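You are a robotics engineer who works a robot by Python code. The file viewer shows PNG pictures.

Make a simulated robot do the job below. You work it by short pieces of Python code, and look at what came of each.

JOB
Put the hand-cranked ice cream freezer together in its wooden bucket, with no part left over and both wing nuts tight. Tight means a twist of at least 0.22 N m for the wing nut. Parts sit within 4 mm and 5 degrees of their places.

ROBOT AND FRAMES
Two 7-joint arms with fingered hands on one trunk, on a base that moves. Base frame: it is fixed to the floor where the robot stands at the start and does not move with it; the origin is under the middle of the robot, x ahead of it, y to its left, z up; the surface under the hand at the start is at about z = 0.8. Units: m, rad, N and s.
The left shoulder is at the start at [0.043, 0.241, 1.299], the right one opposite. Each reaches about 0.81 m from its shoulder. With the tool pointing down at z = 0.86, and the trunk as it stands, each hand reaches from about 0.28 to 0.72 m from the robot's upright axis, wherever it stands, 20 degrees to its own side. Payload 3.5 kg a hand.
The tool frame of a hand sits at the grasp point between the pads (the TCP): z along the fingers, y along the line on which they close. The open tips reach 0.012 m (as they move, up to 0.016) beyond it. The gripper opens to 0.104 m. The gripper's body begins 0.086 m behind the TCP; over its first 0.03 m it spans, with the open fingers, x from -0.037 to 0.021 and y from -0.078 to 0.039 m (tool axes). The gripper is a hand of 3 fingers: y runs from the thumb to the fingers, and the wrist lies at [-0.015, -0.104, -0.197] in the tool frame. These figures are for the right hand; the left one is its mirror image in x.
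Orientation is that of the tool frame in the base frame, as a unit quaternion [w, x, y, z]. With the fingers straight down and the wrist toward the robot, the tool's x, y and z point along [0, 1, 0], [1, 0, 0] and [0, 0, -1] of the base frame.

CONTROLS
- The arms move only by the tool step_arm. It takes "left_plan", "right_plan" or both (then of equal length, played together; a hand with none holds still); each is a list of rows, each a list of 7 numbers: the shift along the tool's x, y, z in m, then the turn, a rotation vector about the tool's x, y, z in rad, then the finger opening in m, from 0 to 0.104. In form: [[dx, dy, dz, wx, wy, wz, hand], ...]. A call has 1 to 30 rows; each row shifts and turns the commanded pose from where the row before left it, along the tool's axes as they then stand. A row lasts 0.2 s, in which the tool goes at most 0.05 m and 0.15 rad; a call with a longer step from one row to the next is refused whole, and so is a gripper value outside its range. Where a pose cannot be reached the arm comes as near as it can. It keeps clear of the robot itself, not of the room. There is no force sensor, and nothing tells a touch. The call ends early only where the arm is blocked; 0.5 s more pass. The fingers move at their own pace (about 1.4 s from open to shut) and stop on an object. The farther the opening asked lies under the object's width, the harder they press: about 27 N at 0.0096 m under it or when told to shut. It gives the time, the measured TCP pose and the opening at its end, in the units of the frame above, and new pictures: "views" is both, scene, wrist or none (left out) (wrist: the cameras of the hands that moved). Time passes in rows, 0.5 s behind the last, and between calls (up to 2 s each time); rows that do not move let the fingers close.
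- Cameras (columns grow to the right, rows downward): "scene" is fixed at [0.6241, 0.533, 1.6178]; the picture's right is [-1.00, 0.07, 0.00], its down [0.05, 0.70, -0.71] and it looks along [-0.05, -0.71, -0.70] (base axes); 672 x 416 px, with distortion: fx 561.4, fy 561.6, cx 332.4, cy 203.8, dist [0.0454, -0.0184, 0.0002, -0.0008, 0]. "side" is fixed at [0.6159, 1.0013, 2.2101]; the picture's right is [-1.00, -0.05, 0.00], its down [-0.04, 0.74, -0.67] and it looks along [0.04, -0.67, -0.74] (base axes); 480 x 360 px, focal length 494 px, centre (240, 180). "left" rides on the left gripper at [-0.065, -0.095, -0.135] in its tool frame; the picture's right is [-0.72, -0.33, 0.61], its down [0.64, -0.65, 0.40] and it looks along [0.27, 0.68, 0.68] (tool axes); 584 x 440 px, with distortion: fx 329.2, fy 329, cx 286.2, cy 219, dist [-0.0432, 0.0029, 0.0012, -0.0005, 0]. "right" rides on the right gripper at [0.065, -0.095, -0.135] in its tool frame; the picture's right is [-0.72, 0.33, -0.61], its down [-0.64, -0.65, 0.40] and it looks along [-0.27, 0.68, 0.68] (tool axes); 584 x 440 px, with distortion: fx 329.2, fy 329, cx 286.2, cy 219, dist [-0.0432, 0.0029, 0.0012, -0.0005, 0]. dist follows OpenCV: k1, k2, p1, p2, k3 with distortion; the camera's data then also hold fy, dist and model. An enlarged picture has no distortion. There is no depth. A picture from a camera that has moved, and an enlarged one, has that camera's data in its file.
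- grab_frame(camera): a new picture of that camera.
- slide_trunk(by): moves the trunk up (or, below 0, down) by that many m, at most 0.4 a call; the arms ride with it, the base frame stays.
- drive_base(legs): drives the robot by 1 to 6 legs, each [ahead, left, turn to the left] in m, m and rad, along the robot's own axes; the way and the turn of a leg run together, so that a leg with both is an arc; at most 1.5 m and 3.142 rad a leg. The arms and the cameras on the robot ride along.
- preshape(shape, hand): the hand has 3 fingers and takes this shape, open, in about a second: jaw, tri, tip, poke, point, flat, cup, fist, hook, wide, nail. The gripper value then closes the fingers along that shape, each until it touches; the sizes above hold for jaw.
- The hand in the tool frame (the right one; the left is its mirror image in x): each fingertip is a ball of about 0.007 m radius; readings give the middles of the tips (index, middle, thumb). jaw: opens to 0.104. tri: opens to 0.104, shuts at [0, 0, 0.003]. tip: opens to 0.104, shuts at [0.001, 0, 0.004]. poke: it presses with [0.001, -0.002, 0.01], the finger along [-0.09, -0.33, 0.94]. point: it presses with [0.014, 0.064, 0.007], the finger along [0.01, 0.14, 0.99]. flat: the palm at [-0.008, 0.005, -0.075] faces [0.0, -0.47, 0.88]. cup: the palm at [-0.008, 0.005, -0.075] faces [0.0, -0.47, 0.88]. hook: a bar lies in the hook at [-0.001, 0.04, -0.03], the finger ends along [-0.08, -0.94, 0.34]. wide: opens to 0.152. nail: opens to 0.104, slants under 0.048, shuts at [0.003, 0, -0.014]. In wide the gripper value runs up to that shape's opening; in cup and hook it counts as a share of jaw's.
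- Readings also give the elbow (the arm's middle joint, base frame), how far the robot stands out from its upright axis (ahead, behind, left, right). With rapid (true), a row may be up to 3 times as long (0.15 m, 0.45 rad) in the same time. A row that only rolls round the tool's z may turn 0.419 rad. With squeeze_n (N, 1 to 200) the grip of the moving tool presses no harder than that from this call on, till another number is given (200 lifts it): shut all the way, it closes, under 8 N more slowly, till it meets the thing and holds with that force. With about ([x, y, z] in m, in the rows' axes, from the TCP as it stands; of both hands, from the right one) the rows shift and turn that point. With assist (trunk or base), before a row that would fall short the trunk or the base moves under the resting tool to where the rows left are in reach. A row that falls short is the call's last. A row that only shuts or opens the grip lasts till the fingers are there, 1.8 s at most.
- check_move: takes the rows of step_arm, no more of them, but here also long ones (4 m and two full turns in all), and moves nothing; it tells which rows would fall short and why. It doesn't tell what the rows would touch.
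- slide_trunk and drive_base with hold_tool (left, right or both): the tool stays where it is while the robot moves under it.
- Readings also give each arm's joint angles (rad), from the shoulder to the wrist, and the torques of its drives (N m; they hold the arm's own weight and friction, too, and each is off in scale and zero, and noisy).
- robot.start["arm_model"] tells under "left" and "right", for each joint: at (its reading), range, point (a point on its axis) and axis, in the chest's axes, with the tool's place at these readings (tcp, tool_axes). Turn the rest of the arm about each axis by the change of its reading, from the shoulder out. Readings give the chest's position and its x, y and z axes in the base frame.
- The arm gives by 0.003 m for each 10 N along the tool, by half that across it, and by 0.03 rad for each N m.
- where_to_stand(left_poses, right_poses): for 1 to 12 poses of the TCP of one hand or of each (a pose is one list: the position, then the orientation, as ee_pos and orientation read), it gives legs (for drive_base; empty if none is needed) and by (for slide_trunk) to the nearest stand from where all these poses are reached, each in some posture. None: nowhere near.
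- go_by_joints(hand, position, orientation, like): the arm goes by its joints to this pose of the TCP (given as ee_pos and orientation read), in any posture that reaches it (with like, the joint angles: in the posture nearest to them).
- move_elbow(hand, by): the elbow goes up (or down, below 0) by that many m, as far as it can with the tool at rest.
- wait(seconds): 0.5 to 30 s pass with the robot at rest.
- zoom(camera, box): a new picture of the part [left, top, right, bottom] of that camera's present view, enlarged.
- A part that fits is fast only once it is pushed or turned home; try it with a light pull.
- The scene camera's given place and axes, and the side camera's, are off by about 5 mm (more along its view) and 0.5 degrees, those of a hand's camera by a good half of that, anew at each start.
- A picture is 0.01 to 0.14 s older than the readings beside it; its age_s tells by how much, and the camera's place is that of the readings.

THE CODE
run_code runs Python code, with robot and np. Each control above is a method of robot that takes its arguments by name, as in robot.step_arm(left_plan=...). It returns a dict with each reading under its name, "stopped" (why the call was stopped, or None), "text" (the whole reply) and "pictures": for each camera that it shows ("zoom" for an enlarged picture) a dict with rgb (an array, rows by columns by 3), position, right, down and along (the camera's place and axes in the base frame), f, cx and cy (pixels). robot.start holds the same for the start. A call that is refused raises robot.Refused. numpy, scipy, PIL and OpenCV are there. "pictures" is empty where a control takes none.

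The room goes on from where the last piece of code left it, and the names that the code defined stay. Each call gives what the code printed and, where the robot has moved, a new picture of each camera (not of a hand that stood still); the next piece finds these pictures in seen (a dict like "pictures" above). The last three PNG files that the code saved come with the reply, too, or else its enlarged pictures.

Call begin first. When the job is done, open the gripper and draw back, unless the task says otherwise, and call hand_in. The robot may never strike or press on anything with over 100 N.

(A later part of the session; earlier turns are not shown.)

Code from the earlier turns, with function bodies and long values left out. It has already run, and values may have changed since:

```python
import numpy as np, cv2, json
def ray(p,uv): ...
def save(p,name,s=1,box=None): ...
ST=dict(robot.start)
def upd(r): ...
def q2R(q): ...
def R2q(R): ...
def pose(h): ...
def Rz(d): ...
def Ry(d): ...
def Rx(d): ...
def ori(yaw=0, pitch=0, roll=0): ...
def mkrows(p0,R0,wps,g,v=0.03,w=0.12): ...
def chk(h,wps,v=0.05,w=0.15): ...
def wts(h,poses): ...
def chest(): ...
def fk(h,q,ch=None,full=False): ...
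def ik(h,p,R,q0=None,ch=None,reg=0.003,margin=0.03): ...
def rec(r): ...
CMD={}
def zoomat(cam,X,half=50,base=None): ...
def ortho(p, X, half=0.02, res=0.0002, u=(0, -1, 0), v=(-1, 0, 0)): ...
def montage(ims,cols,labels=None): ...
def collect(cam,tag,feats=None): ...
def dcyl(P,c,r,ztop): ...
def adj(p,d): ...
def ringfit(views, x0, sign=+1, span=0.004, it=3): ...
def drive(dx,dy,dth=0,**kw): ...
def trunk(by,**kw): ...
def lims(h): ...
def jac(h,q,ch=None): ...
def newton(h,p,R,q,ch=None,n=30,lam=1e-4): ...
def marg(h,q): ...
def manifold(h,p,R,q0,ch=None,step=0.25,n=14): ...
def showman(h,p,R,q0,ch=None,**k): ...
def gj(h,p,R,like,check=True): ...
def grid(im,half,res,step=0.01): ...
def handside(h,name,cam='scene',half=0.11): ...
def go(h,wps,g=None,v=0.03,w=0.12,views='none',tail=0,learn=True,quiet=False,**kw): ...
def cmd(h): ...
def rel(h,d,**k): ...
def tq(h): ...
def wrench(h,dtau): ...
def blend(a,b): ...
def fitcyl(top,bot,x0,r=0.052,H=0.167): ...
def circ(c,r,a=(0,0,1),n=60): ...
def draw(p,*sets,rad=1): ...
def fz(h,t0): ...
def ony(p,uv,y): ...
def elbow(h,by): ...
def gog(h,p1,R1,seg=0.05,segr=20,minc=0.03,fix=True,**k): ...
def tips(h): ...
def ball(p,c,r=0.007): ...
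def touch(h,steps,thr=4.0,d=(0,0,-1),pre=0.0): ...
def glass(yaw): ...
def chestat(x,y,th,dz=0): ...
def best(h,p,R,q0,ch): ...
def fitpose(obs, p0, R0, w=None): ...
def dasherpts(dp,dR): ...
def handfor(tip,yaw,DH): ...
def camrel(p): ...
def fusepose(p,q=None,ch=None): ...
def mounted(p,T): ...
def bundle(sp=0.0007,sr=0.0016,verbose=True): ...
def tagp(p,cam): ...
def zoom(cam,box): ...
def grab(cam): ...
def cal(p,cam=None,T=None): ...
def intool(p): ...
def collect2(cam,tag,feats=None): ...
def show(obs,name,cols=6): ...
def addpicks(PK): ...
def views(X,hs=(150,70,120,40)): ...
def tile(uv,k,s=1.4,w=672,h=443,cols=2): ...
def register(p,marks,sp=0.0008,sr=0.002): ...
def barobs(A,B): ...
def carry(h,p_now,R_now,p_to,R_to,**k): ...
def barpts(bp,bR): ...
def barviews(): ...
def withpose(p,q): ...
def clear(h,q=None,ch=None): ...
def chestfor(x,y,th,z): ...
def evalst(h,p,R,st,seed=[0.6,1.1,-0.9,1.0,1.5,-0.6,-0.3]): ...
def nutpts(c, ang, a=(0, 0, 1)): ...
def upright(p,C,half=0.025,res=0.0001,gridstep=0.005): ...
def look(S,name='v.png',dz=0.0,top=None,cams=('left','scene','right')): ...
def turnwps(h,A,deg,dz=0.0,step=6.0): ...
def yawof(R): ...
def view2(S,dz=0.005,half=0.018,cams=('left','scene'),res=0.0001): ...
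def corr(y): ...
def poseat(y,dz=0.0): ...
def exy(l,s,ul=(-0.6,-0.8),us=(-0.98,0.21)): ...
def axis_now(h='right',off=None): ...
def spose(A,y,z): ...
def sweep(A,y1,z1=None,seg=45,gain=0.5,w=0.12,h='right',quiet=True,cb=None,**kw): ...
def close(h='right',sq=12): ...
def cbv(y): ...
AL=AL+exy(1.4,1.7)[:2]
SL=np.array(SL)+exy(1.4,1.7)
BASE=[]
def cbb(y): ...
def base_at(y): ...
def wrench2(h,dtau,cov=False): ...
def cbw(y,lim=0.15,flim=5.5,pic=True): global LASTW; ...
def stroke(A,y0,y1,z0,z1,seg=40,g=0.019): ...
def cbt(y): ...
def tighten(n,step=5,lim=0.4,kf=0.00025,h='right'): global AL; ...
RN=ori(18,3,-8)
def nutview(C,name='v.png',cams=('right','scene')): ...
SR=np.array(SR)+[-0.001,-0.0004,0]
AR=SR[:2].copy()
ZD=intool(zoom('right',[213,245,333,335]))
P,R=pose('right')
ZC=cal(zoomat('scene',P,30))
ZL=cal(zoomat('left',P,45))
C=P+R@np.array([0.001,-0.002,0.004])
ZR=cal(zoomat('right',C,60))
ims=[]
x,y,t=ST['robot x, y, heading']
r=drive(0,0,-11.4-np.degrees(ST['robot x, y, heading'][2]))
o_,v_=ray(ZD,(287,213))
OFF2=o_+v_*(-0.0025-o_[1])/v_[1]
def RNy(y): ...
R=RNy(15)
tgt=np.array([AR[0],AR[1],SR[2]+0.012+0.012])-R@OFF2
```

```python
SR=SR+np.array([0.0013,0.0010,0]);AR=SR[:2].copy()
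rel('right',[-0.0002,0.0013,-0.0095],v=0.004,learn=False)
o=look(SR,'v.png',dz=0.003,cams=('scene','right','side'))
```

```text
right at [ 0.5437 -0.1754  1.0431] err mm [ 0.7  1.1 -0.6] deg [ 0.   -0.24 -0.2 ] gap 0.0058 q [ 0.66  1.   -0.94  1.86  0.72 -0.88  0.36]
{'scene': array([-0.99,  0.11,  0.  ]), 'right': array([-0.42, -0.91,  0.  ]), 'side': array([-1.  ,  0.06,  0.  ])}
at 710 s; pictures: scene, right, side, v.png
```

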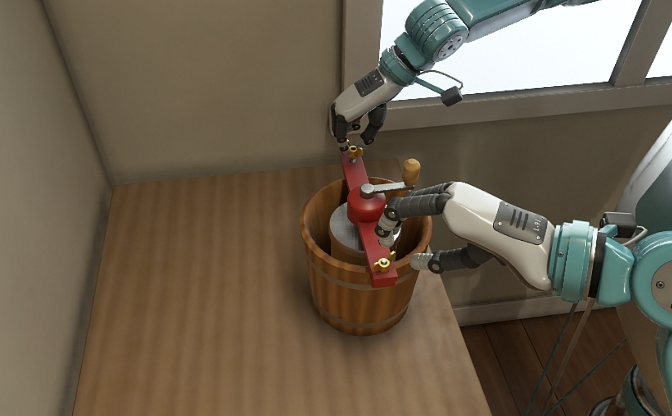

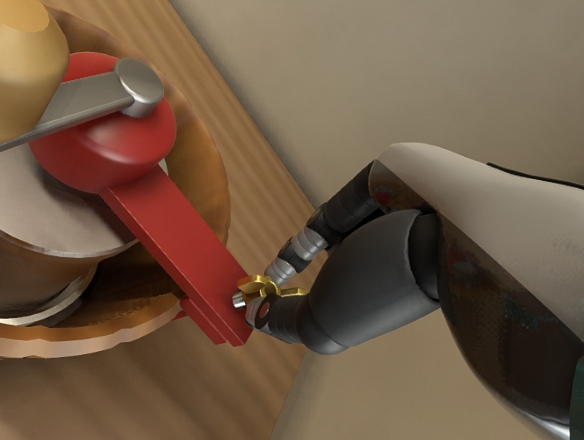

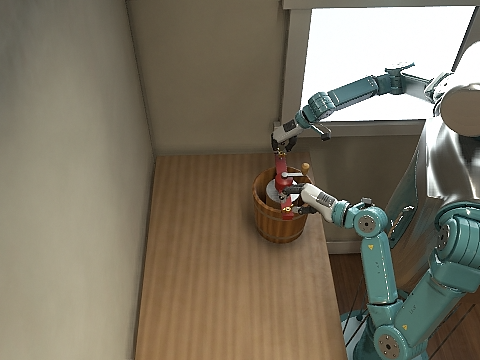

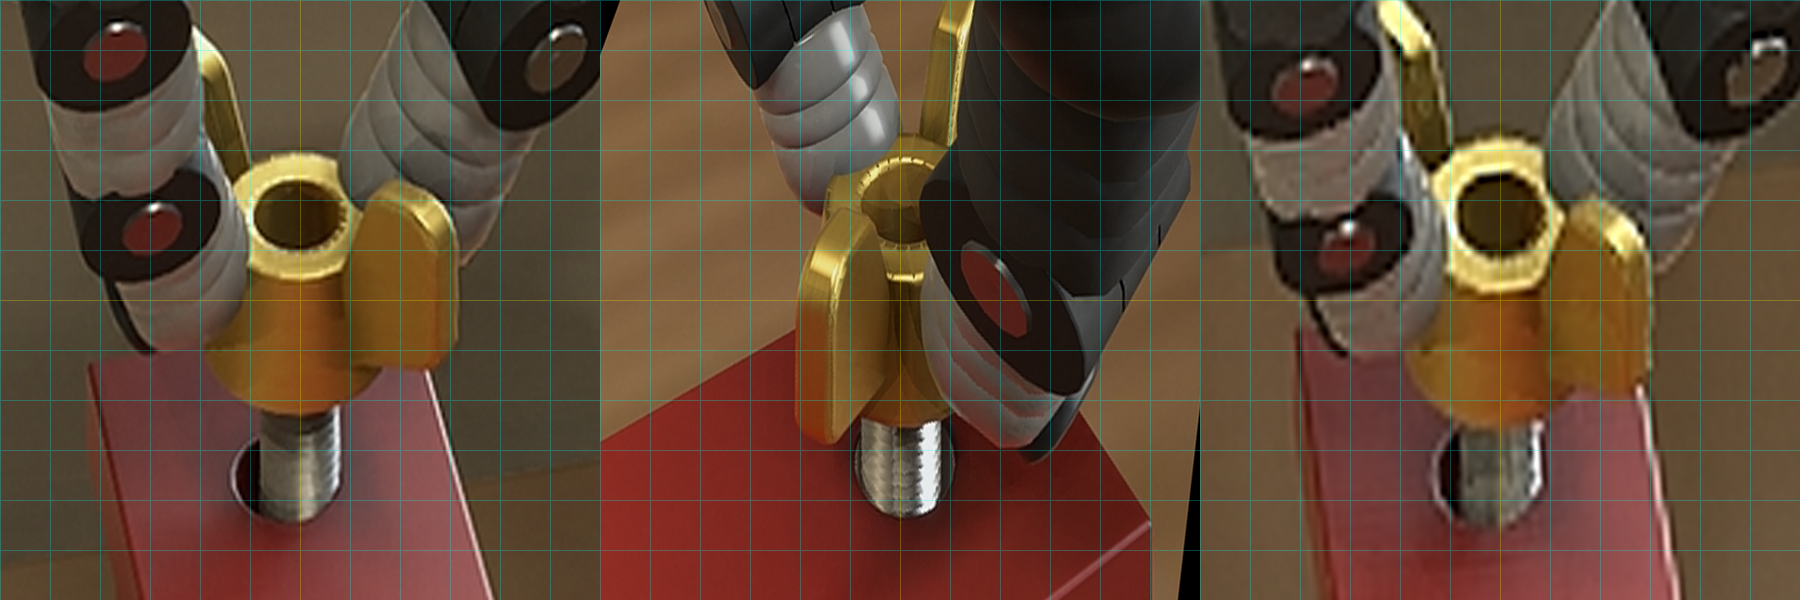

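```python
rel('right',[-0.0003,0.0005,0],v=0.004,learn=False)
T0=tq('right');A_=[];B_=[]
for k,s in enumerate([0.002,0.002,0.002,0.002,0.0015,0.001,0.001,0.001,0.001]):
    rel('right',[0,0,-s],v=0.002,learn=False,quiet=True)
    W=wrench2('right',tq('right')-T0);print(cmd('right')[0].round(4),pose('right')[0],W[:3].round(1),ST['right_finger_gap'])
    stop=W[2]<-2.2
    if k%2==1 or stop or k==8:
        a,b=view2(SR,dz=-0.002,cams=('right','scene'));A_.append(a);B_.append(b)
    if stop: break
save(montage(A_+B_,len(A_)),'v.png')
```

```text
right at [ 0.5446 -0.1768  1.046 ] err mm [ 1.9 -0.8  2.3] deg [ 0.16 -0.22 -0.2 ] gap 0.0058 q [ 0.67  1.   -0.93  1.86  0.72 -0.88  0.36]
[ 0.5427 -0.176   1.0417] [ 0.5449 -0.176   1.0422] [ 2.2  0.2 -2.8] 0.0058
at 711 s; pictures: scene, side, v.png
```

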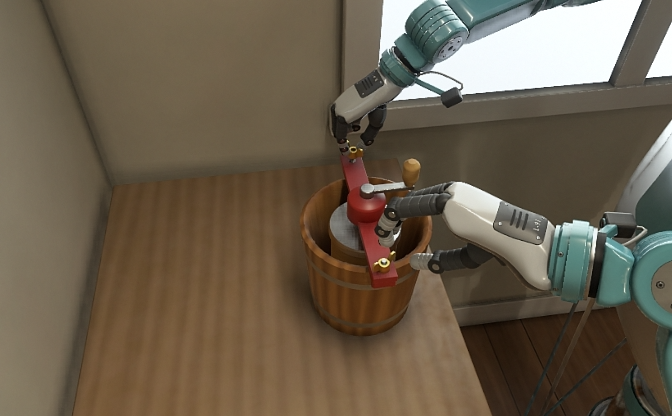

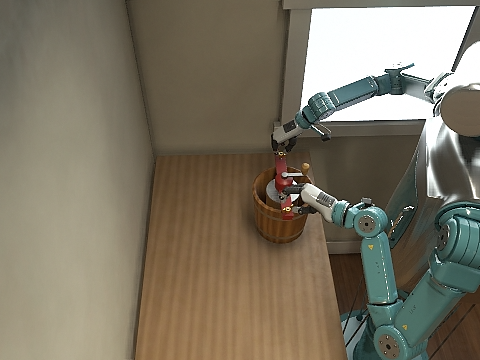

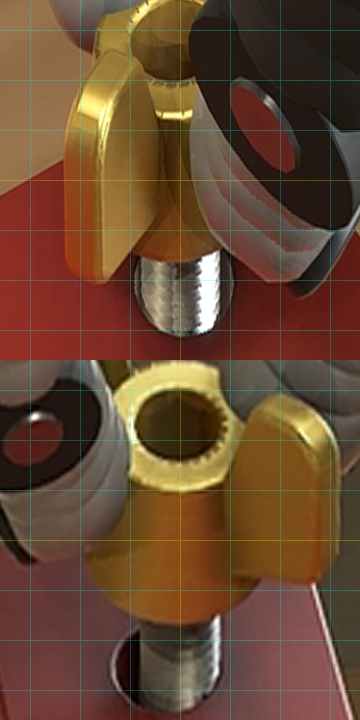

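```python
T1=tq('right');A_=[];B_=[]
for k,s in enumerate([0.0015,0.0015,0.002,0.002,0.0015]):
    rel('right',[0,0,-s],v=0.002,learn=False,quiet=True)
    W=wrench2('right',tq('right')-T1);print(cmd('right')[0].round(4),pose('right')[0],W[:3].round(1),ST['right_finger_gap'],tq('right'))
    stop=W[2]<-2.2
    a,b=view2(SR,dz=-0.000,cams=('right','scene'));A_.append(a);B_.append(b)
    if stop: break
save(montage(A_+B_,len(A_)),'v.png');print(T0,T1)
```

```text
[ 0.5427 -0.176   1.0402] [ 0.5443 -0.175   1.0396] [0.  0.2 0. ] 0.0058 [ 9.57  4.58  7.13  1.57 -0.21  0.69  0.1 ]
[ 0.5427 -0.176   1.0387] [ 0.5419 -0.1742  1.0388] [-0.4  0.8 -0.3] 0.0058 [ 9.32  4.22  6.86  1.73 -0.05  0.67  0.14]
[ 0.5427 -0.176   1.0367] [ 0.5429 -0.1749  1.0384] [-1.2  0.9 -0. ] 0.0058 [10.01  4.89  6.44  1.66  0.2   0.73  0.11]
[ 0.5427 -0.176   1.0347] [ 0.5437 -0.1758  1.0357] [ 0.   2.5 -1. ] 0.0057 [9.1  3.41 6.35 2.24 0.24 0.93 0.19]
[ 0.5427 -0.176   1.0332] [ 0.5445 -0.1754  1.0345] [-1.7  2.   0.8] 0.0057 [9.28 4.02 6.54 2.48 0.2  0.79 0.18]
[10.56  4.81  7.53  2.01 -0.24  0.49  0.14] [ 9.66  4.7   7.14  1.48 -0.21  0.68  0.08]
at 714 s; pictures: scene, right, side, v.png
```

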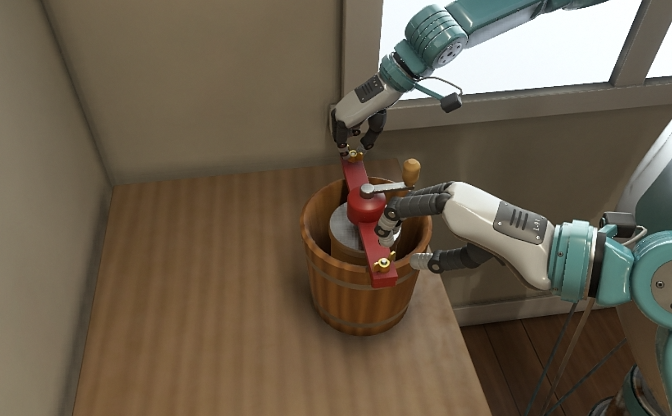

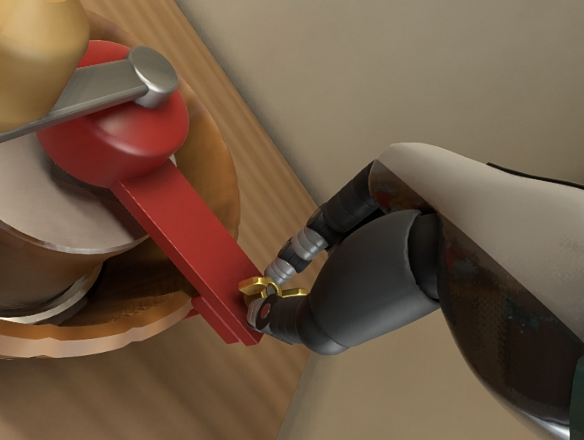

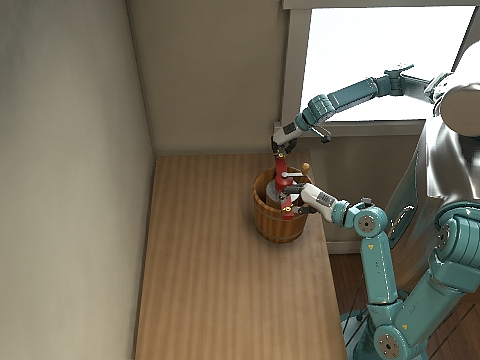

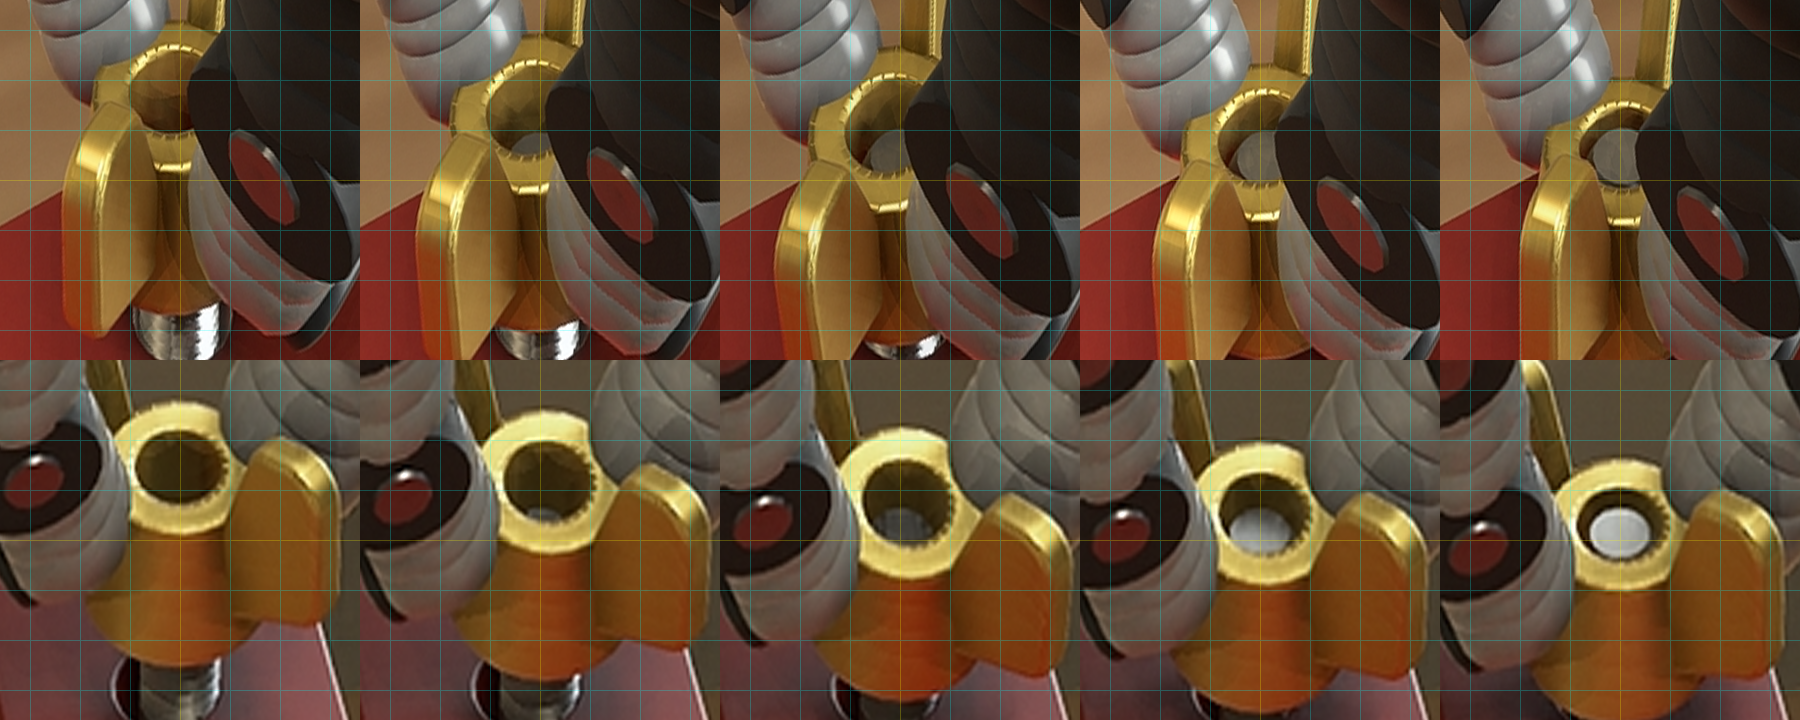

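```python
rel('right',[0.0003,-0.0006,0],v=0.002,learn=False,quiet=True)
A_=[];B_=[]
for k,s in enumerate([0.0008]*4):
    rel('right',[0,0,-s],v=0.002,learn=False,quiet=True)
    W=wrench2('right',tq('right')-T1);print(cmd('right')[0].round(4),pose('right')[0],W[:3].round(1),ST['right_finger_gap'],tq('right'))
    stop=W[2]<-2.0
    a,b=view2(SR,dz=-0.002,cams=('right','scene'));A_.append(a);B_.append(b)
    if stop: break
save(montage(A_+B_,len(A_)),'v.png')
```

```text
[ 0.543  -0.1766  1.0324] [ 0.5445 -0.1756  1.0343] [-0.6  1.1 -1.8] 0.0057 [8.81 4.09 6.11 1.56 0.11 0.56 0.09]
[ 0.543  -0.1766  1.0316] [ 0.5437 -0.1752  1.0341] [-0.2  1.  -3.8] 0.0058 [7.67 4.05 5.39 1.28 0.04 0.36 0.11]
at 715 s; pictures: scene, side, v.png
```

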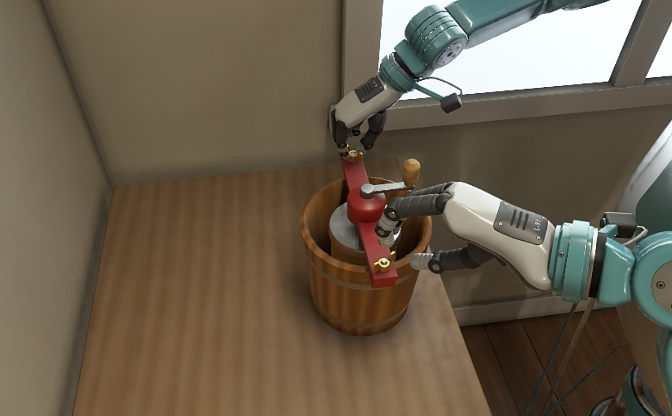

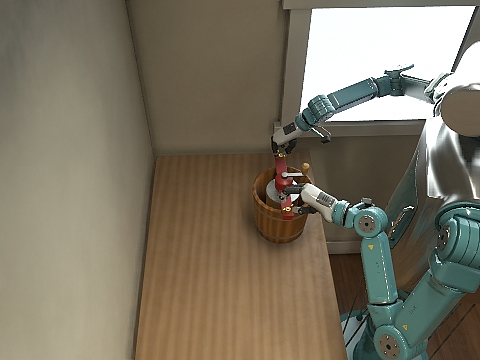

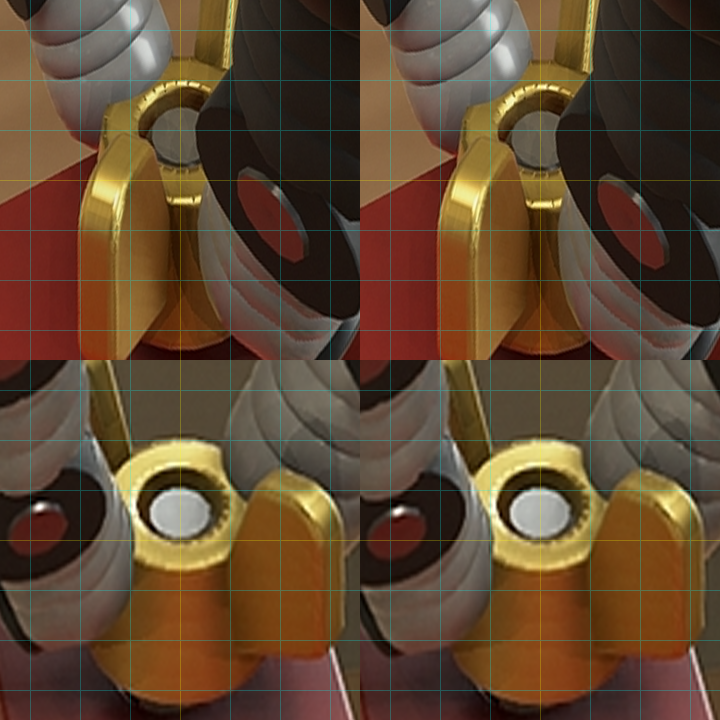

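```python
OFF2=np.array([0.0017,-0.0026,-0.0007])
w=turnwps('right',axis_now(off=OFF2),-90);print(chk('right',w))
q=np.array(ST['right_joint angles']);ok=True
for p,R in w[::2]:
    q,e=newton('right',p,R,q);c=clear('right',q);print(round(yawof(R)),q.round(2),c['bucket'],c['wallR'])
    ok&=c['bucket'][0]>0.02
A_=[];B_=[]
if ok:
  for k in range(3):
    r=go('right',turnwps('right',axis_now(off=OFF2),-28,dz=-0.0001),v=0.01,w=0.1,learn=False)
    a,b=view2(SR,dz=-0.002,cams=('right','scene'));A_.append(a);B_.append(b);print(round(yawof(cmd('right')[1]),1),tq('right'),clear('right'))
    if r.get('bad'): break
  save(montage(A_+B_,len(A_)),'v.png')
```

```text
every row is in reach
right fingertips at the last pose, as now bent (base frame): [[0.542, -0.189, 1.025], [0.536, -0.174, 1.088], [0.534, -0.165, 1.026]]
9 [ 0.63  0.96 -0.92  1.86  0.6  -0.93  0.5 ] (0.039, 'cam') (0.099, 'elbow')
-3 [ 0.6   0.9  -0.89  1.89  0.44 -1.11  0.73] (0.025, 'cam') (0.11, 'elbow')
-15 [ 0.59  0.83 -0.87  1.89  0.32 -1.29  0.91] (0.023, 'cam') (0.123, 'elbow')
-27 [ 0.59  0.74 -0.86  1.87  0.22 -1.46  1.06] (0.024, 'cam') (0.139, 'elbow')
-39 [ 0.61  0.66 -0.85  1.82  0.15 -1.63  1.19] (0.034, 'cam') (0.156, 'elbow')
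-51 [ 0.63  0.57 -0.83  1.75  0.09 -1.77  1.31] (0.039, 'hand') (0.174, 'elbow')
-63 [ 0.66  0.48 -0.81  1.66  0.05 -1.9   1.43] (0.042, 'hand') (0.193, 'elbow')
-75 [ 0.69  0.4  -0.78  1.55  0.01 -2.    1.54] (0.044, 'hand') (0.211, 'elbow')
right at [ 0.5428 -0.1763  1.0324] err mm [0.6 1.5 0.9] deg [ 0.14 -0.17 -0.15] gap 0.0067 q [ 0.6   0.84 -0.88  1.9   0.34 -1.26  0.89]
-13.0 [ 7.84  4.02  5.16  1.9  -0.07 -0.2   0.08] {'bucket': (0.025, 'cam'), 'wallR': (0.12, 'elbow'), 'wallB': (0.442, 'hand'), 'table': (0.286, 'hand')}
right at [ 0.5423 -0.1771  1.0322] err mm [1.5 1.5 0.8] deg [ 0.15 -0.35 -0.22] gap 0.0068 q [ 0.62  0.65 -0.86  1.82  0.15 -1.66  1.23]
-41.0 [ 9.04  2.84  4.71  1.57 -0.04 -0.53  0.06] {'bucket': (0.036, 'hand'), 'wallR': (0.157, 'elbow'), 'wallB': (0.432, 'hand'), 'table': (0.284, 'hand')}
right at [ 0.5403 -0.1774  1.033 ] err mm [1.  1.2 1.7] deg [ 0.07  0.06 -0.24] gap 0.007 q [ 0.67  0.44 -0.8   1.61  0.03 -1.96  1.49]
-69.0 [10.19  1.14  3.79  1.71 -0.04 -0.92  0.02] {'bucket': (0.044, 'hand'), 'wallR': (0.202, 'elbow'), 'wallB': (0.393, 'cam'), 'table': (0.284, 'hand')}
at 719 s; pictures: scene, right, side, v.png
```

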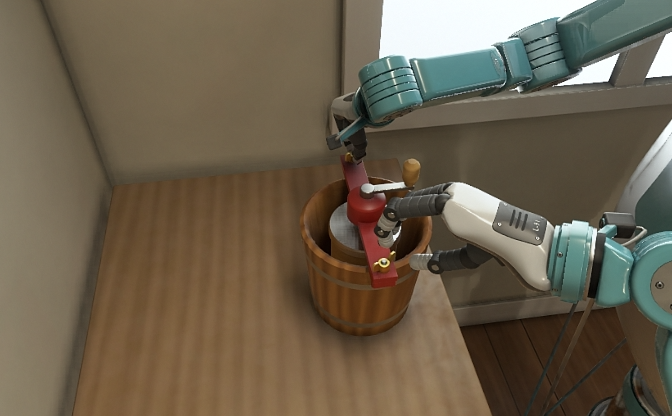

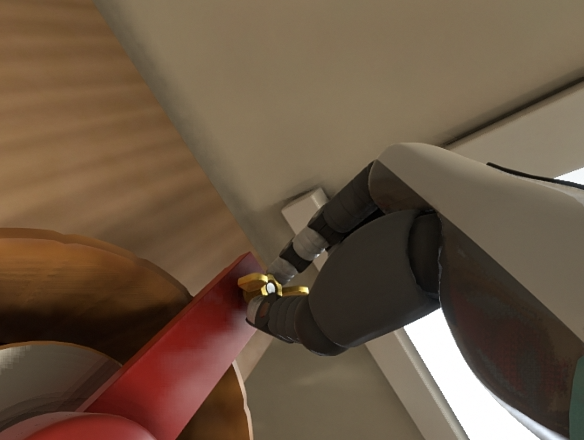

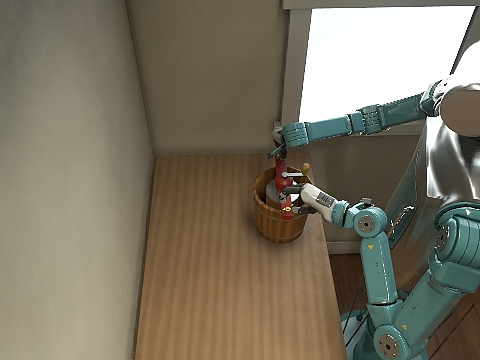

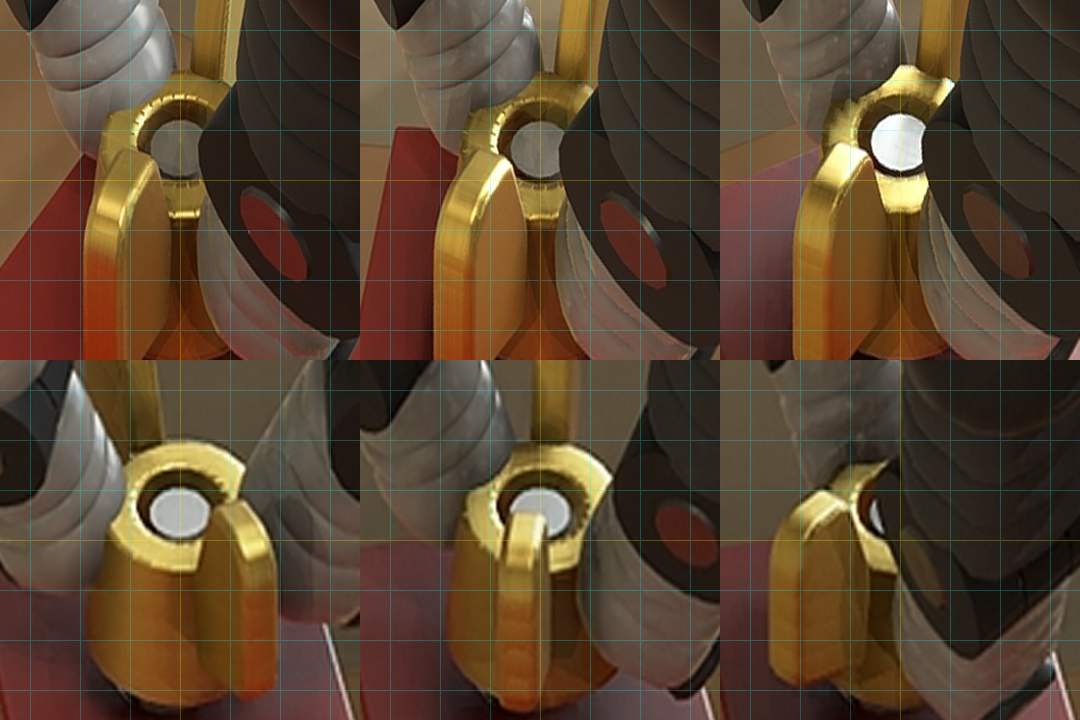

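```python
SL1=SL.copy();AL1=AL.copy();BASE1=list(BASE)
go('right',[],g=0.052,tail=2,learn=False,squeeze_n=30)
CMD['right']=None
go('right',[spose(AR,-69,1.035)],v=0.004,w=0.05)
print(chk('right',[spose(AR,y,1.033) for y in np.arange(-64,131,8)]))
print(chk('right',[spose(AR,y,1.030) for y in (-75,-80,-84)]))
q=np.array(ST['right_joint angles'])
for y in range(-69,131,20):
    p,R=spose(AR,y,1.029);q,e=newton('right',p,R,q);c=clear('right',q);print(y,q.round(2),c['bucket'],c['wallR'])
o=look(SR,'v.png',dz=-0.002,cams=('scene','right','side'))
```

```text
right at [ 0.5391 -0.1767  1.0324] err mm [-0.2  1.9  1.1] deg [ 0.09  0.07 -0.01] gap 0.052 q [ 0.67  0.44 -0.8   1.61  0.04 -1.96  1.49]
right at [ 0.5423 -0.1788  1.0355] err mm [ 1.1 -1.8  0.5] deg [ 0.24 -0.12 -0.39] gap 0.052 q [ 0.6   0.52 -0.74  1.74  0.07 -1.86  1.58]
every row is in reach
right fingertips at the last pose, as now bent (base frame): [[0.52, -0.147, 1.029], [0.552, -0.171, 1.079], [0.562, -0.199, 1.028]]
every row is in reach
right fingertips at the last pose, as now bent (base frame): [[0.544, -0.209, 1.026], [0.53, -0.171, 1.076], [0.536, -0.142, 1.025]]
-69 [ 0.6   0.51 -0.75  1.73  0.06 -1.85  1.58] (0.04, 'hand') (0.188, 'elbow')
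-49 [ 0.56  0.66 -0.77  1.84  0.17 -1.62  1.37] (0.042, 'hand') (0.157, 'elbow')
-29 [ 0.54  0.79 -0.78  1.89  0.32 -1.34  1.12] (0.034, 'cam') (0.13, 'elbow')
-9 [ 0.56  0.91 -0.81  1.86  0.54 -1.06  0.8 ] (0.037, 'cam') (0.109, 'elbow')
11 [ 0.64  0.99 -0.89  1.77  0.89 -0.84  0.32] (0.043, 'hand') (0.095, 'elbow')
31 [ 0.75  0.99 -0.97  1.61  1.35 -0.8  -0.31] (0.043, 'hand') (0.092, 'elbow')
51 [ 0.82  0.91 -0.97  1.42  1.66 -0.98 -0.88] (0.043, 'hand') (0.1, 'elbow')
71 [ 0.91  0.8  -0.98  1.19  1.78 -1.24 -1.3 ] (0.043, 'hand') (0.109, 'wrist')
91 [ 1.02  0.66 -1.03  0.93  1.79 -1.5  -1.67] (0.043, 'hand') (0.106, 'wrist')
111 [ 1.14  0.49 -1.11  0.62  1.74 -1.72 -2.05] (0.043, 'hand') (0.117, 'wrist')
{'scene': array([-0.99,  0.11,  0.  ]), 'right': array([-0.98,  0.22,  0.  ]), 'side': array([-1.  ,  0.06,  0.  ])}
at 723 s; pictures: scene, right, side, v.png
```

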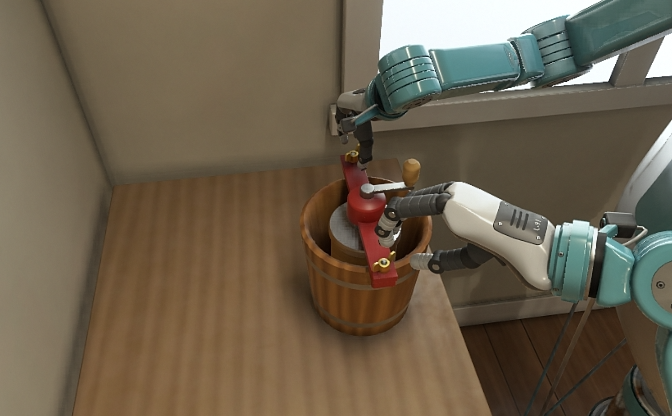

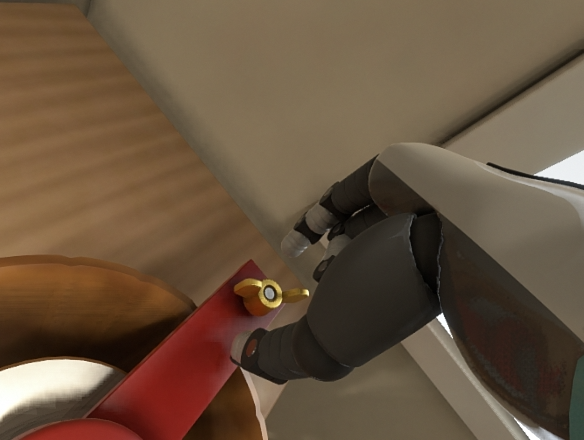

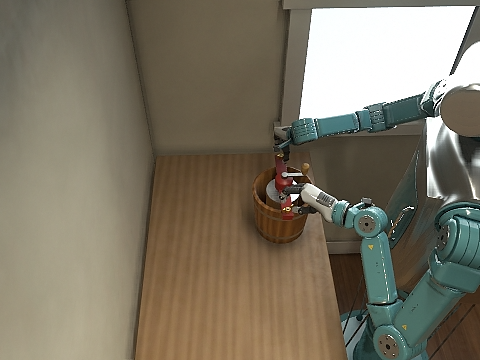

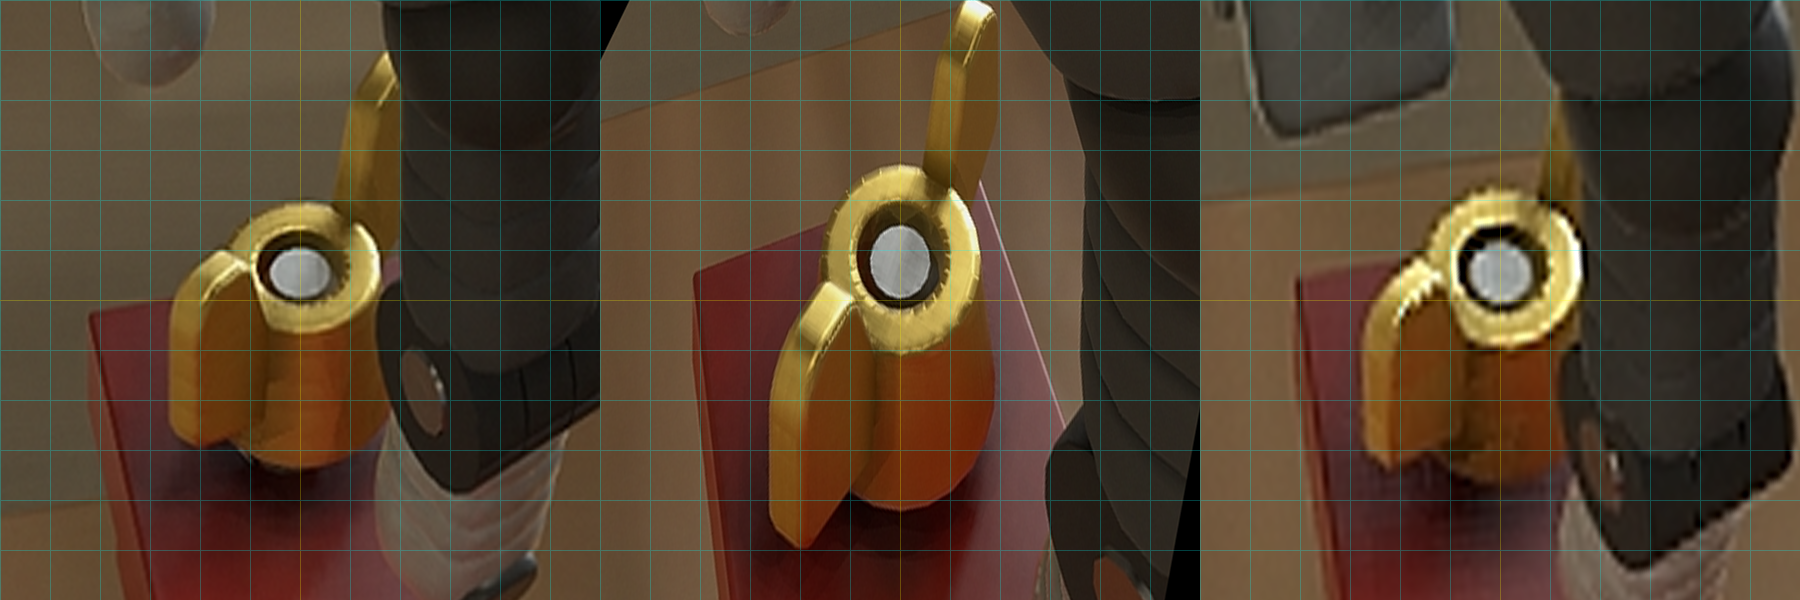

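```python
SL=SR.copy()   # the helpers picture the stud named SL
BASE=[]
def view2(S,dz=0.005,half=0.018,cams=('right','scene'),res=0.0001):
    C=np.array(S)+[0,0,dz];ims=[]
    for c in cams:
        p=cal(zoomat(c,C,{'left':48,'scene':20,'right':62,'side':30}[c]))
        im,u=upright(p,C,half,res);ims.append(im)
    return ims
def cbb(y):
    BASE.append((y,tq('right')));c=clear('right')
    if c['wallR'][0]<0.04 or c['bucket'][0]<0.02: print('near',c);return True
sweep(AR,-84,1.033,seg=20,gain=0.35,cb=cbb)
ok=sweep(AR,120,1.033,seg=26,gain=0.3,cb=cbb)
A_=[];B_=[]
if ok:
    sweep(AR,104,1.033,seg=26,gain=0.3,cb=cbb)
    go('right',[],g=0.019,tail=2,learn=False,quiet=True);print('gap',ST['right_finger_gap'],ST['right_fingertips']);cbw(104)
    sweep(AR,-84,1.0325,seg=48,gain=0.2,cb=lambda y:cbw(y,lim=0.17))
    save(montage(A_+B_,len(A_)),'v.png')
```

```text
-84.0 err [-0.2  0.1 -1.4] [-0.2 -0.3 -0.2] gap 0.052 tq [12.49  0.86  3.97  2.36 -0.59 -0.03  0.14]
 -58.5 err [1.3 0.4 0.1] [-0.1  0.1  0.1] gap 0.052 tq [10.71  2.8   5.46  2.69 -0.46  0.19  0.06]
 -33.0 err [ 0.2  0.3 -0.1] [-0.1  0.1 -0. ] gap 0.052 tq [ 9.61  4.27  6.55  2.48 -0.41  0.33  0.06]
  -7.5 err [-0.  -0.1  0.6] [ 0.2 -0.2  0.3] gap 0.052 tq [ 9.44  4.78  7.2   1.81 -0.34  0.59  0.12]
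  18.0 err [ 2.4 -0.5 -0.2] [-0.   0.   0.1] gap 0.052 tq [9.94 5.97 7.57 1.41 0.03 0.59 0.13]
  43.5 err [-0.2  1.4 -2.4] [-0.2 -0.1 -0. ] gap 0.052 tq [10.89  5.62  7.18  1.78  0.32  0.51  0.1 ]
  69.0 err [-1.   0.9 -0.9] [ 0.1 -0.2  0. ] gap 0.052 tq [12.34  4.66  6.19  1.58  0.46  0.18  0.11]
  94.5 err [-0.4  0.   0. ] [0.2 0.  0.2] gap 0.052 tq [15.1   2.46  4.69  1.36  0.49 -0.28  0.08]
 120.0 err [-0.9  0.3  0.2] [-0.1  0.1  0.2] gap 0.052 tq [16.73  0.7   2.74  1.15  0.32 -0.59  0.09]
 104.0 err [-1.  -0.1  0.6] [0.1 0.4 0.1] gap 0.052 tq [14.79  2.54  4.82  1.52  0.6  -0.36  0.12]
gap 0.0168 [[0.0002, 0.0174, 0.0042], [-0.0097, -0.0036, -0.047], [-0.0001, -0.0168, 0.0029]]
        F tool [-0.2  0.1  0.4] M [ 0.01 -0.    0.01]
  57.0 err [ 1.8 -1.2 -0.6] [-0.2  0.1  0.1] gap 0.0208 tq [12.45  4.48  7.8   1.04  0.45  0.38  0.05]
        F tool [-0.7 -0.1 -0.9] M [0.03 0.03 0.07]
  10.0 err [ 0.7 -1.9 -0.1] [ 0.2 -0.1  0.4] gap 0.0188 tq [10.47  6.69  7.43  1.27 -0.25  0.3   0.01]
        F tool [-1.3 -1.9 -1.3] M [0.   0.01 0.07]
 -37.0 err [0.2 0.  0.4] [ 0.1 -0.2  0.5] gap 0.0188 tq [10.65  4.37  6.52  1.73 -0.54  0.06  0.1 ]
        F tool [-1.   0.6  0.4] M [ 0.    0.02 -0.09]
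 -84.0 err [-0.2 -1.2  0.3] [-0.1 -0.2  0.3] gap 0.0185 tq [12.73  1.3   4.67  2.42 -0.59 -0.15  0.13]
        F tool [-0.6  0.2 -0.9] M [ 0.04  0.01 -0.  ]
at 745 s; pictures: scene, right, side, v.png
```

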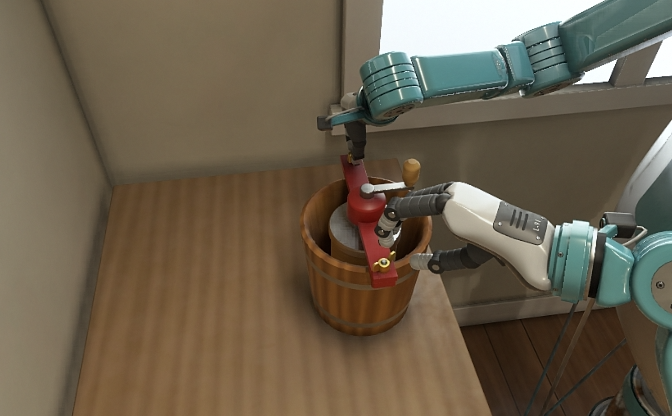

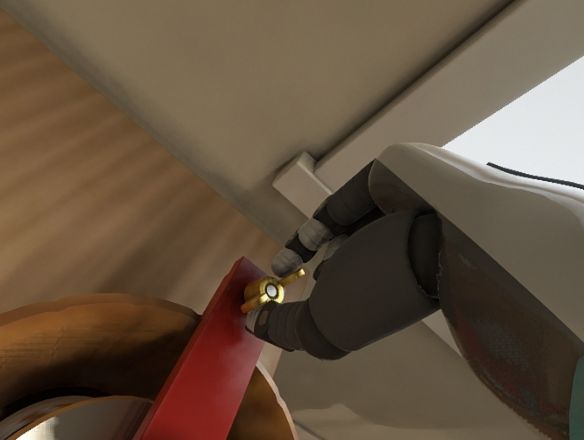

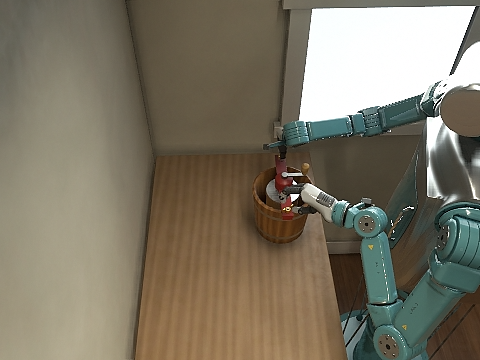

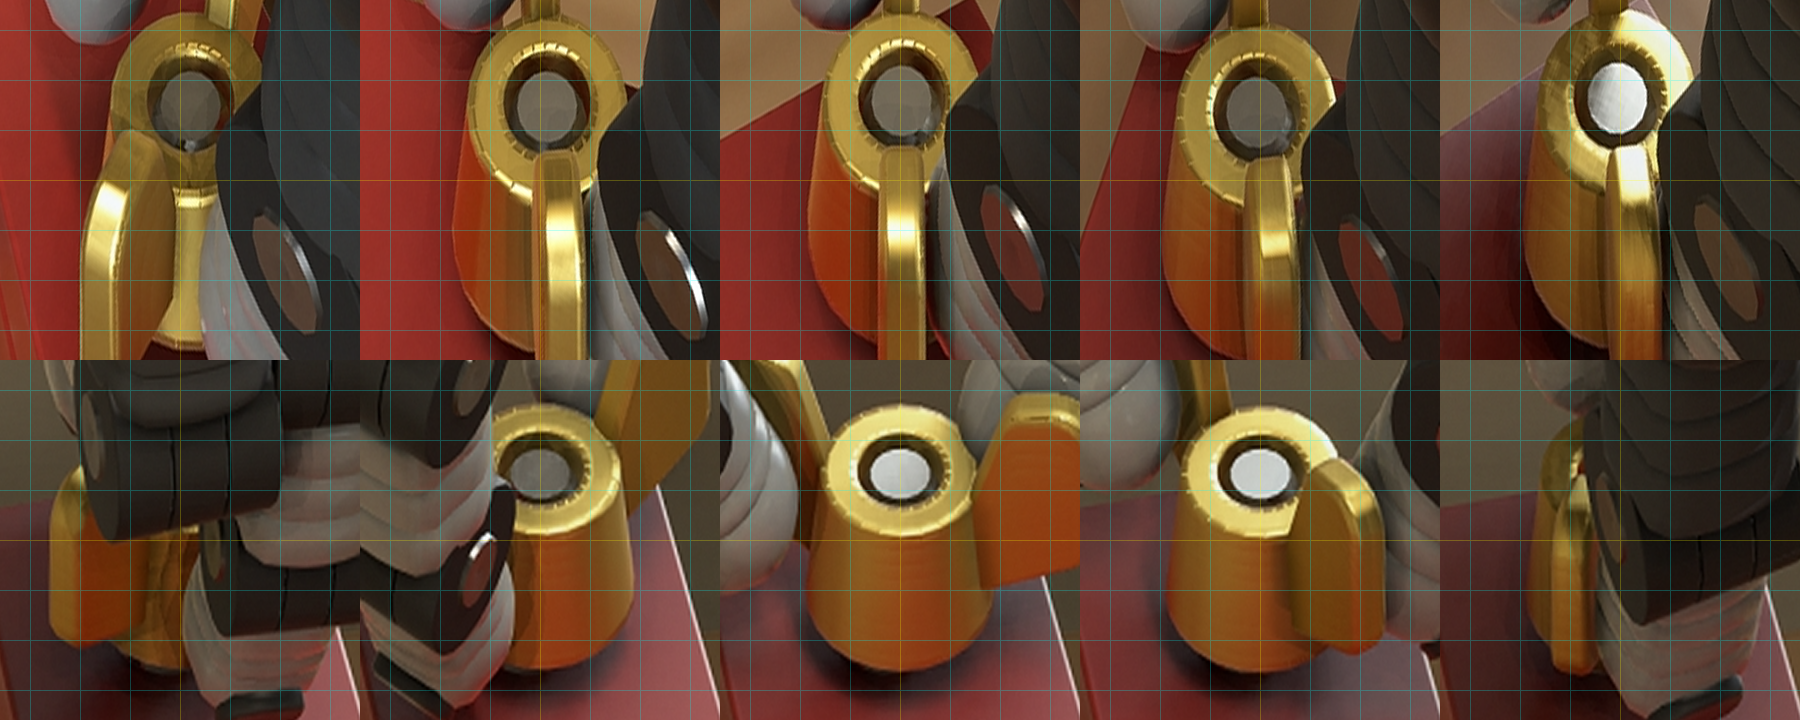

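```python
def stroke(A,y0,y1,z0,z1,seg=40,g=0.019,lim=0.17):
    go('right',[],g=0.052,tail=2,learn=False,quiet=True)
    a,b=view2(SL,dz=-0.004);A_.append(a);B_.append(b)
    if not sweep(A,y0,z0,seg=52,gain=0.35,cb=cbb): return False
    go('right',[],g=g,tail=2,learn=False,quiet=True);print('gap',ST['right_finger_gap'],ST['right_fingertips']);cbw(y0,pic=False)
    return sweep(A,y1,z1,seg=seg,gain=0.2,cb=lambda y:cbw(y,lim=lim,pic=False))
A_=[];B_=[]
for z in (1.0325,1.032,1.0315):
    ok=stroke(AR,121,-84,z,z-0.0005,seg=42)
    if not ok: break
a,b=view2(SL,dz=-0.004);A_.append(a);B_.append(b)
save(montage(A_+B_,len(A_)),'v.png');print(ok)
```

```text
-32.8 err [-1.  -0.7  1.3] [-0.2  0.3  0.4] gap 0.0528 tq [10.56  4.59  6.35  2.51 -0.37  0.32  0.08]
  18.5 err [-0.6 -1.4  0.9] [ 0.1 -0.3  0.1] gap 0.0528 tq [10.73  4.8   7.13  1.41  0.11  0.5   0.08]
  69.7 err [ 0.9  1.  -1.7] [0.  0.2 0.2] gap 0.0528 tq [12.9   4.17  6.16  1.43  0.49  0.04  0.08]
 121.0 err [-0.4 -0.5  0.6] [-0.1 -0.1 -0.2] gap 0.0528 tq [15.89  1.58  3.1   1.39  0.37 -0.41  0.13]
gap 0.0166 [[0.0001, 0.016, 0.0041], [-0.0085, -0.0039, -0.0468], [0.0, -0.0167, 0.0027]]
        F tool [-0.2  0.3  0.3] M [-0.01  0.    0.03]
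  80.0 err [ 0.7  0.5 -0.6] [-0.1  0.5  0.2] gap 0.0197 tq [13.14  3.56  6.3   1.42  0.78 -0.2   0.09]
        F tool [ 0.6  0.2 -0.9] M [ 0.04 -0.01  0.03]
  39.0 err [ 0.8  0.3 -1.2] [ 0.1 -0.   0.3] gap 0.0175 tq [10.42  4.91  7.06  1.72  0.48  0.49  0.16]
        F tool [0.8 0.5 0.2] M [ 0.01 -0.   -0.03]
  -2.0 err [-1.  -0.6  3.1] [ 0.  -0.2  0.1] gap 0.0149 tq [10.91  5.    7.9   1.82 -0.35  0.55  0.07]
        F tool [-0.5  0.1 -1.4] M [-0.02  0.01  0.03]
 -43.0 err [-0.2 -0.7 -0.6] [ 0.3 -0.2  0.2] gap 0.0178 tq [10.6   3.22  5.98  2.13 -0.45 -0.02  0.05]
        F tool [-0.7 -0.1  0.3] M [-0.03  0.03 -0.07]
 -84.0 err [ 0.1  0.3 -0.1] [ 0.3 -0.   0.2] gap 0.0181 tq [12.47  0.91  5.01  2.44 -0.53 -0.32  0.11]
        F tool [-1.3 -0.3 -1.6] M [ 0.04  0.02 -0.02]
 -32.8 err [-0.8 -0.2  1.2] [-0.2  0.2  0.5] gap 0.0513 tq [ 9.79  4.5   6.82  2.31 -0.38  0.32  0.13]
  18.5 err [ 1.3  0.1 -0.1] [-0.3 -0.3  0. ] gap 0.0513 tq [10.73  5.12  7.22  1.25  0.1   0.63  0.04]
  69.7 err [-0.6 -0.8  1.1] [ 0.1 -0.2  0.2] gap 0.0513 tq [13.42  3.86  6.07  1.54  0.44  0.02  0.13]
 121.0 err [0.2 0.8 1.2] [0.2 0.1 0.2] gap 0.0513 tq [16.5   1.21  2.57  1.25  0.29 -0.43  0.16]
gap 0.0207 [[0.001, 0.0154, 0.0039], [-0.009, -0.0036, -0.0476], [-0.0001, -0.0178, 0.0027]]
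        F tool [0.1 0.5 0.1] M [ 0.02 -0.    0.03]
  80.0 err [ 0.2 -0.8 -0.2] [0.1 0.2 0.2] gap 0.0164 tq [13.04  3.25  5.87  1.24  0.7  -0.42  0.11]
        F tool [ 1.4  0.1 -0.3] M [0.04 0.   0.05]
  39.0 err [-1.  -0.7  0.1] [-0.  -0.2  0.1] gap 0.0153 tq [10.7   4.62  7.26  1.64  0.48  0.54  0.08]
        F tool [ 0.5  0.8 -0. ] M [0.03 0.   0.06]
  -2.0 err [ 0.5  0.2 -0.5] [0.3 0.2 0.2] gap 0.0154 tq [10.36  5.26  6.64  1.87 -0.16  0.45  0.16]
        F tool [ 0.2 -0.6 -0.1] M [-0.03 -0.01 -0.09]
 -43.0 err [ 0.2 -0.4  1. ] [0.1 0.1 0.3] gap 0.0171 tq [11.29  3.3   6.72  2.02 -0.73  0.22  0.18]
        F tool [0.4 1.6 0.2] M [-0.02  0.03 -0.13]
 -84.0 err [1.1 0.7 0.2] [-0.1 -0.1  0.2] gap 0.0173 tq [12.17  0.72  4.76  2.65 -0.36 -0.44  0.1 ]
        F tool [-2.1 -1.2 -1.9] M [ 0.04  0.01 -0.05]
 -32.8 err [-0.3 -0.6 -0.1] [-0.3  0.2  0.3] gap 0.0508 tq [10.47  4.    6.69  2.19 -0.5   0.16  0.14]
  18.5 err [0.5 0.3 1.5] [ 0.2 -0.   0.1] gap 0.0508 tq [10.81  5.06  7.66  1.19  0.09  0.52  0.08]
  69.7 err [ 0.9 -0.4  1.4] [0.  0.1 0.3] gap 0.0508 tq [13.56  3.42  6.62  1.11  0.52  0.01  0.13]
 121.0 err [ 0.1 -0.5  0.3] [-0.  -0.2  0.3] gap 0.0508 tq [15.71  1.3   3.21  0.81  0.43 -0.57  0.1 ]
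gap 0.0195 [[0.0002, 0.0133, 0.0036], [-0.0092, -0.0029, -0.057], [-0.0001, -0.0157, 0.0008]]
        F tool [0.2 2.5 1.8] M [-0.01  0.01  0.01]
  80.0 err [ 0.4  1.4 -0. ] [0.1 0.2 0.1] gap 0.0202 tq [12.74  3.51  5.99  1.39  0.8  -0.42  0.19]
        F tool [ 1.7  0.3 -0.6] M [ 0.04 -0.01 -0.04]
  39.0 err [ 0.6 -0.3 -0.9] [-0.   0.3  0.2] gap 0.021 tq [10.98  4.46  7.24  1.89  0.63  0.37  0.11]
        F tool [ 1.5  0.2 -0.8] M [0.02 0.   0.07]
  -2.0 err [ 0.1 -1.4  0.3] [ 0.1 -0.2  0. ] gap 0.0205 tq [ 9.97  4.45  7.64  1.88 -0.27  0.47  0.16]
        F tool [ 0.2  0.1 -0.4] M [-0.05  0.   -0.1 ]
 -43.0 err [-0.6 -0.3  0.1] [-0.   0.   0.1] gap 0.0169 tq [10.34  4.09  6.67  2.38 -0.62  0.19  0.13]
        F tool [-0.2  0.7 -0.3] M [ 0.    0.   -0.04]
 -84.0 err [-0.8  0.2 -0.4] [-0.2 -0.3  0.4] gap 0.0207 tq [12.93  1.25  4.95  2.19 -0.58 -0.35  0.13]
        F tool [-1.2  0.3 -1.4] M [ 0.04  0.03 -0.06]
True
at 805 s; pictures: scene, side, v.png
```

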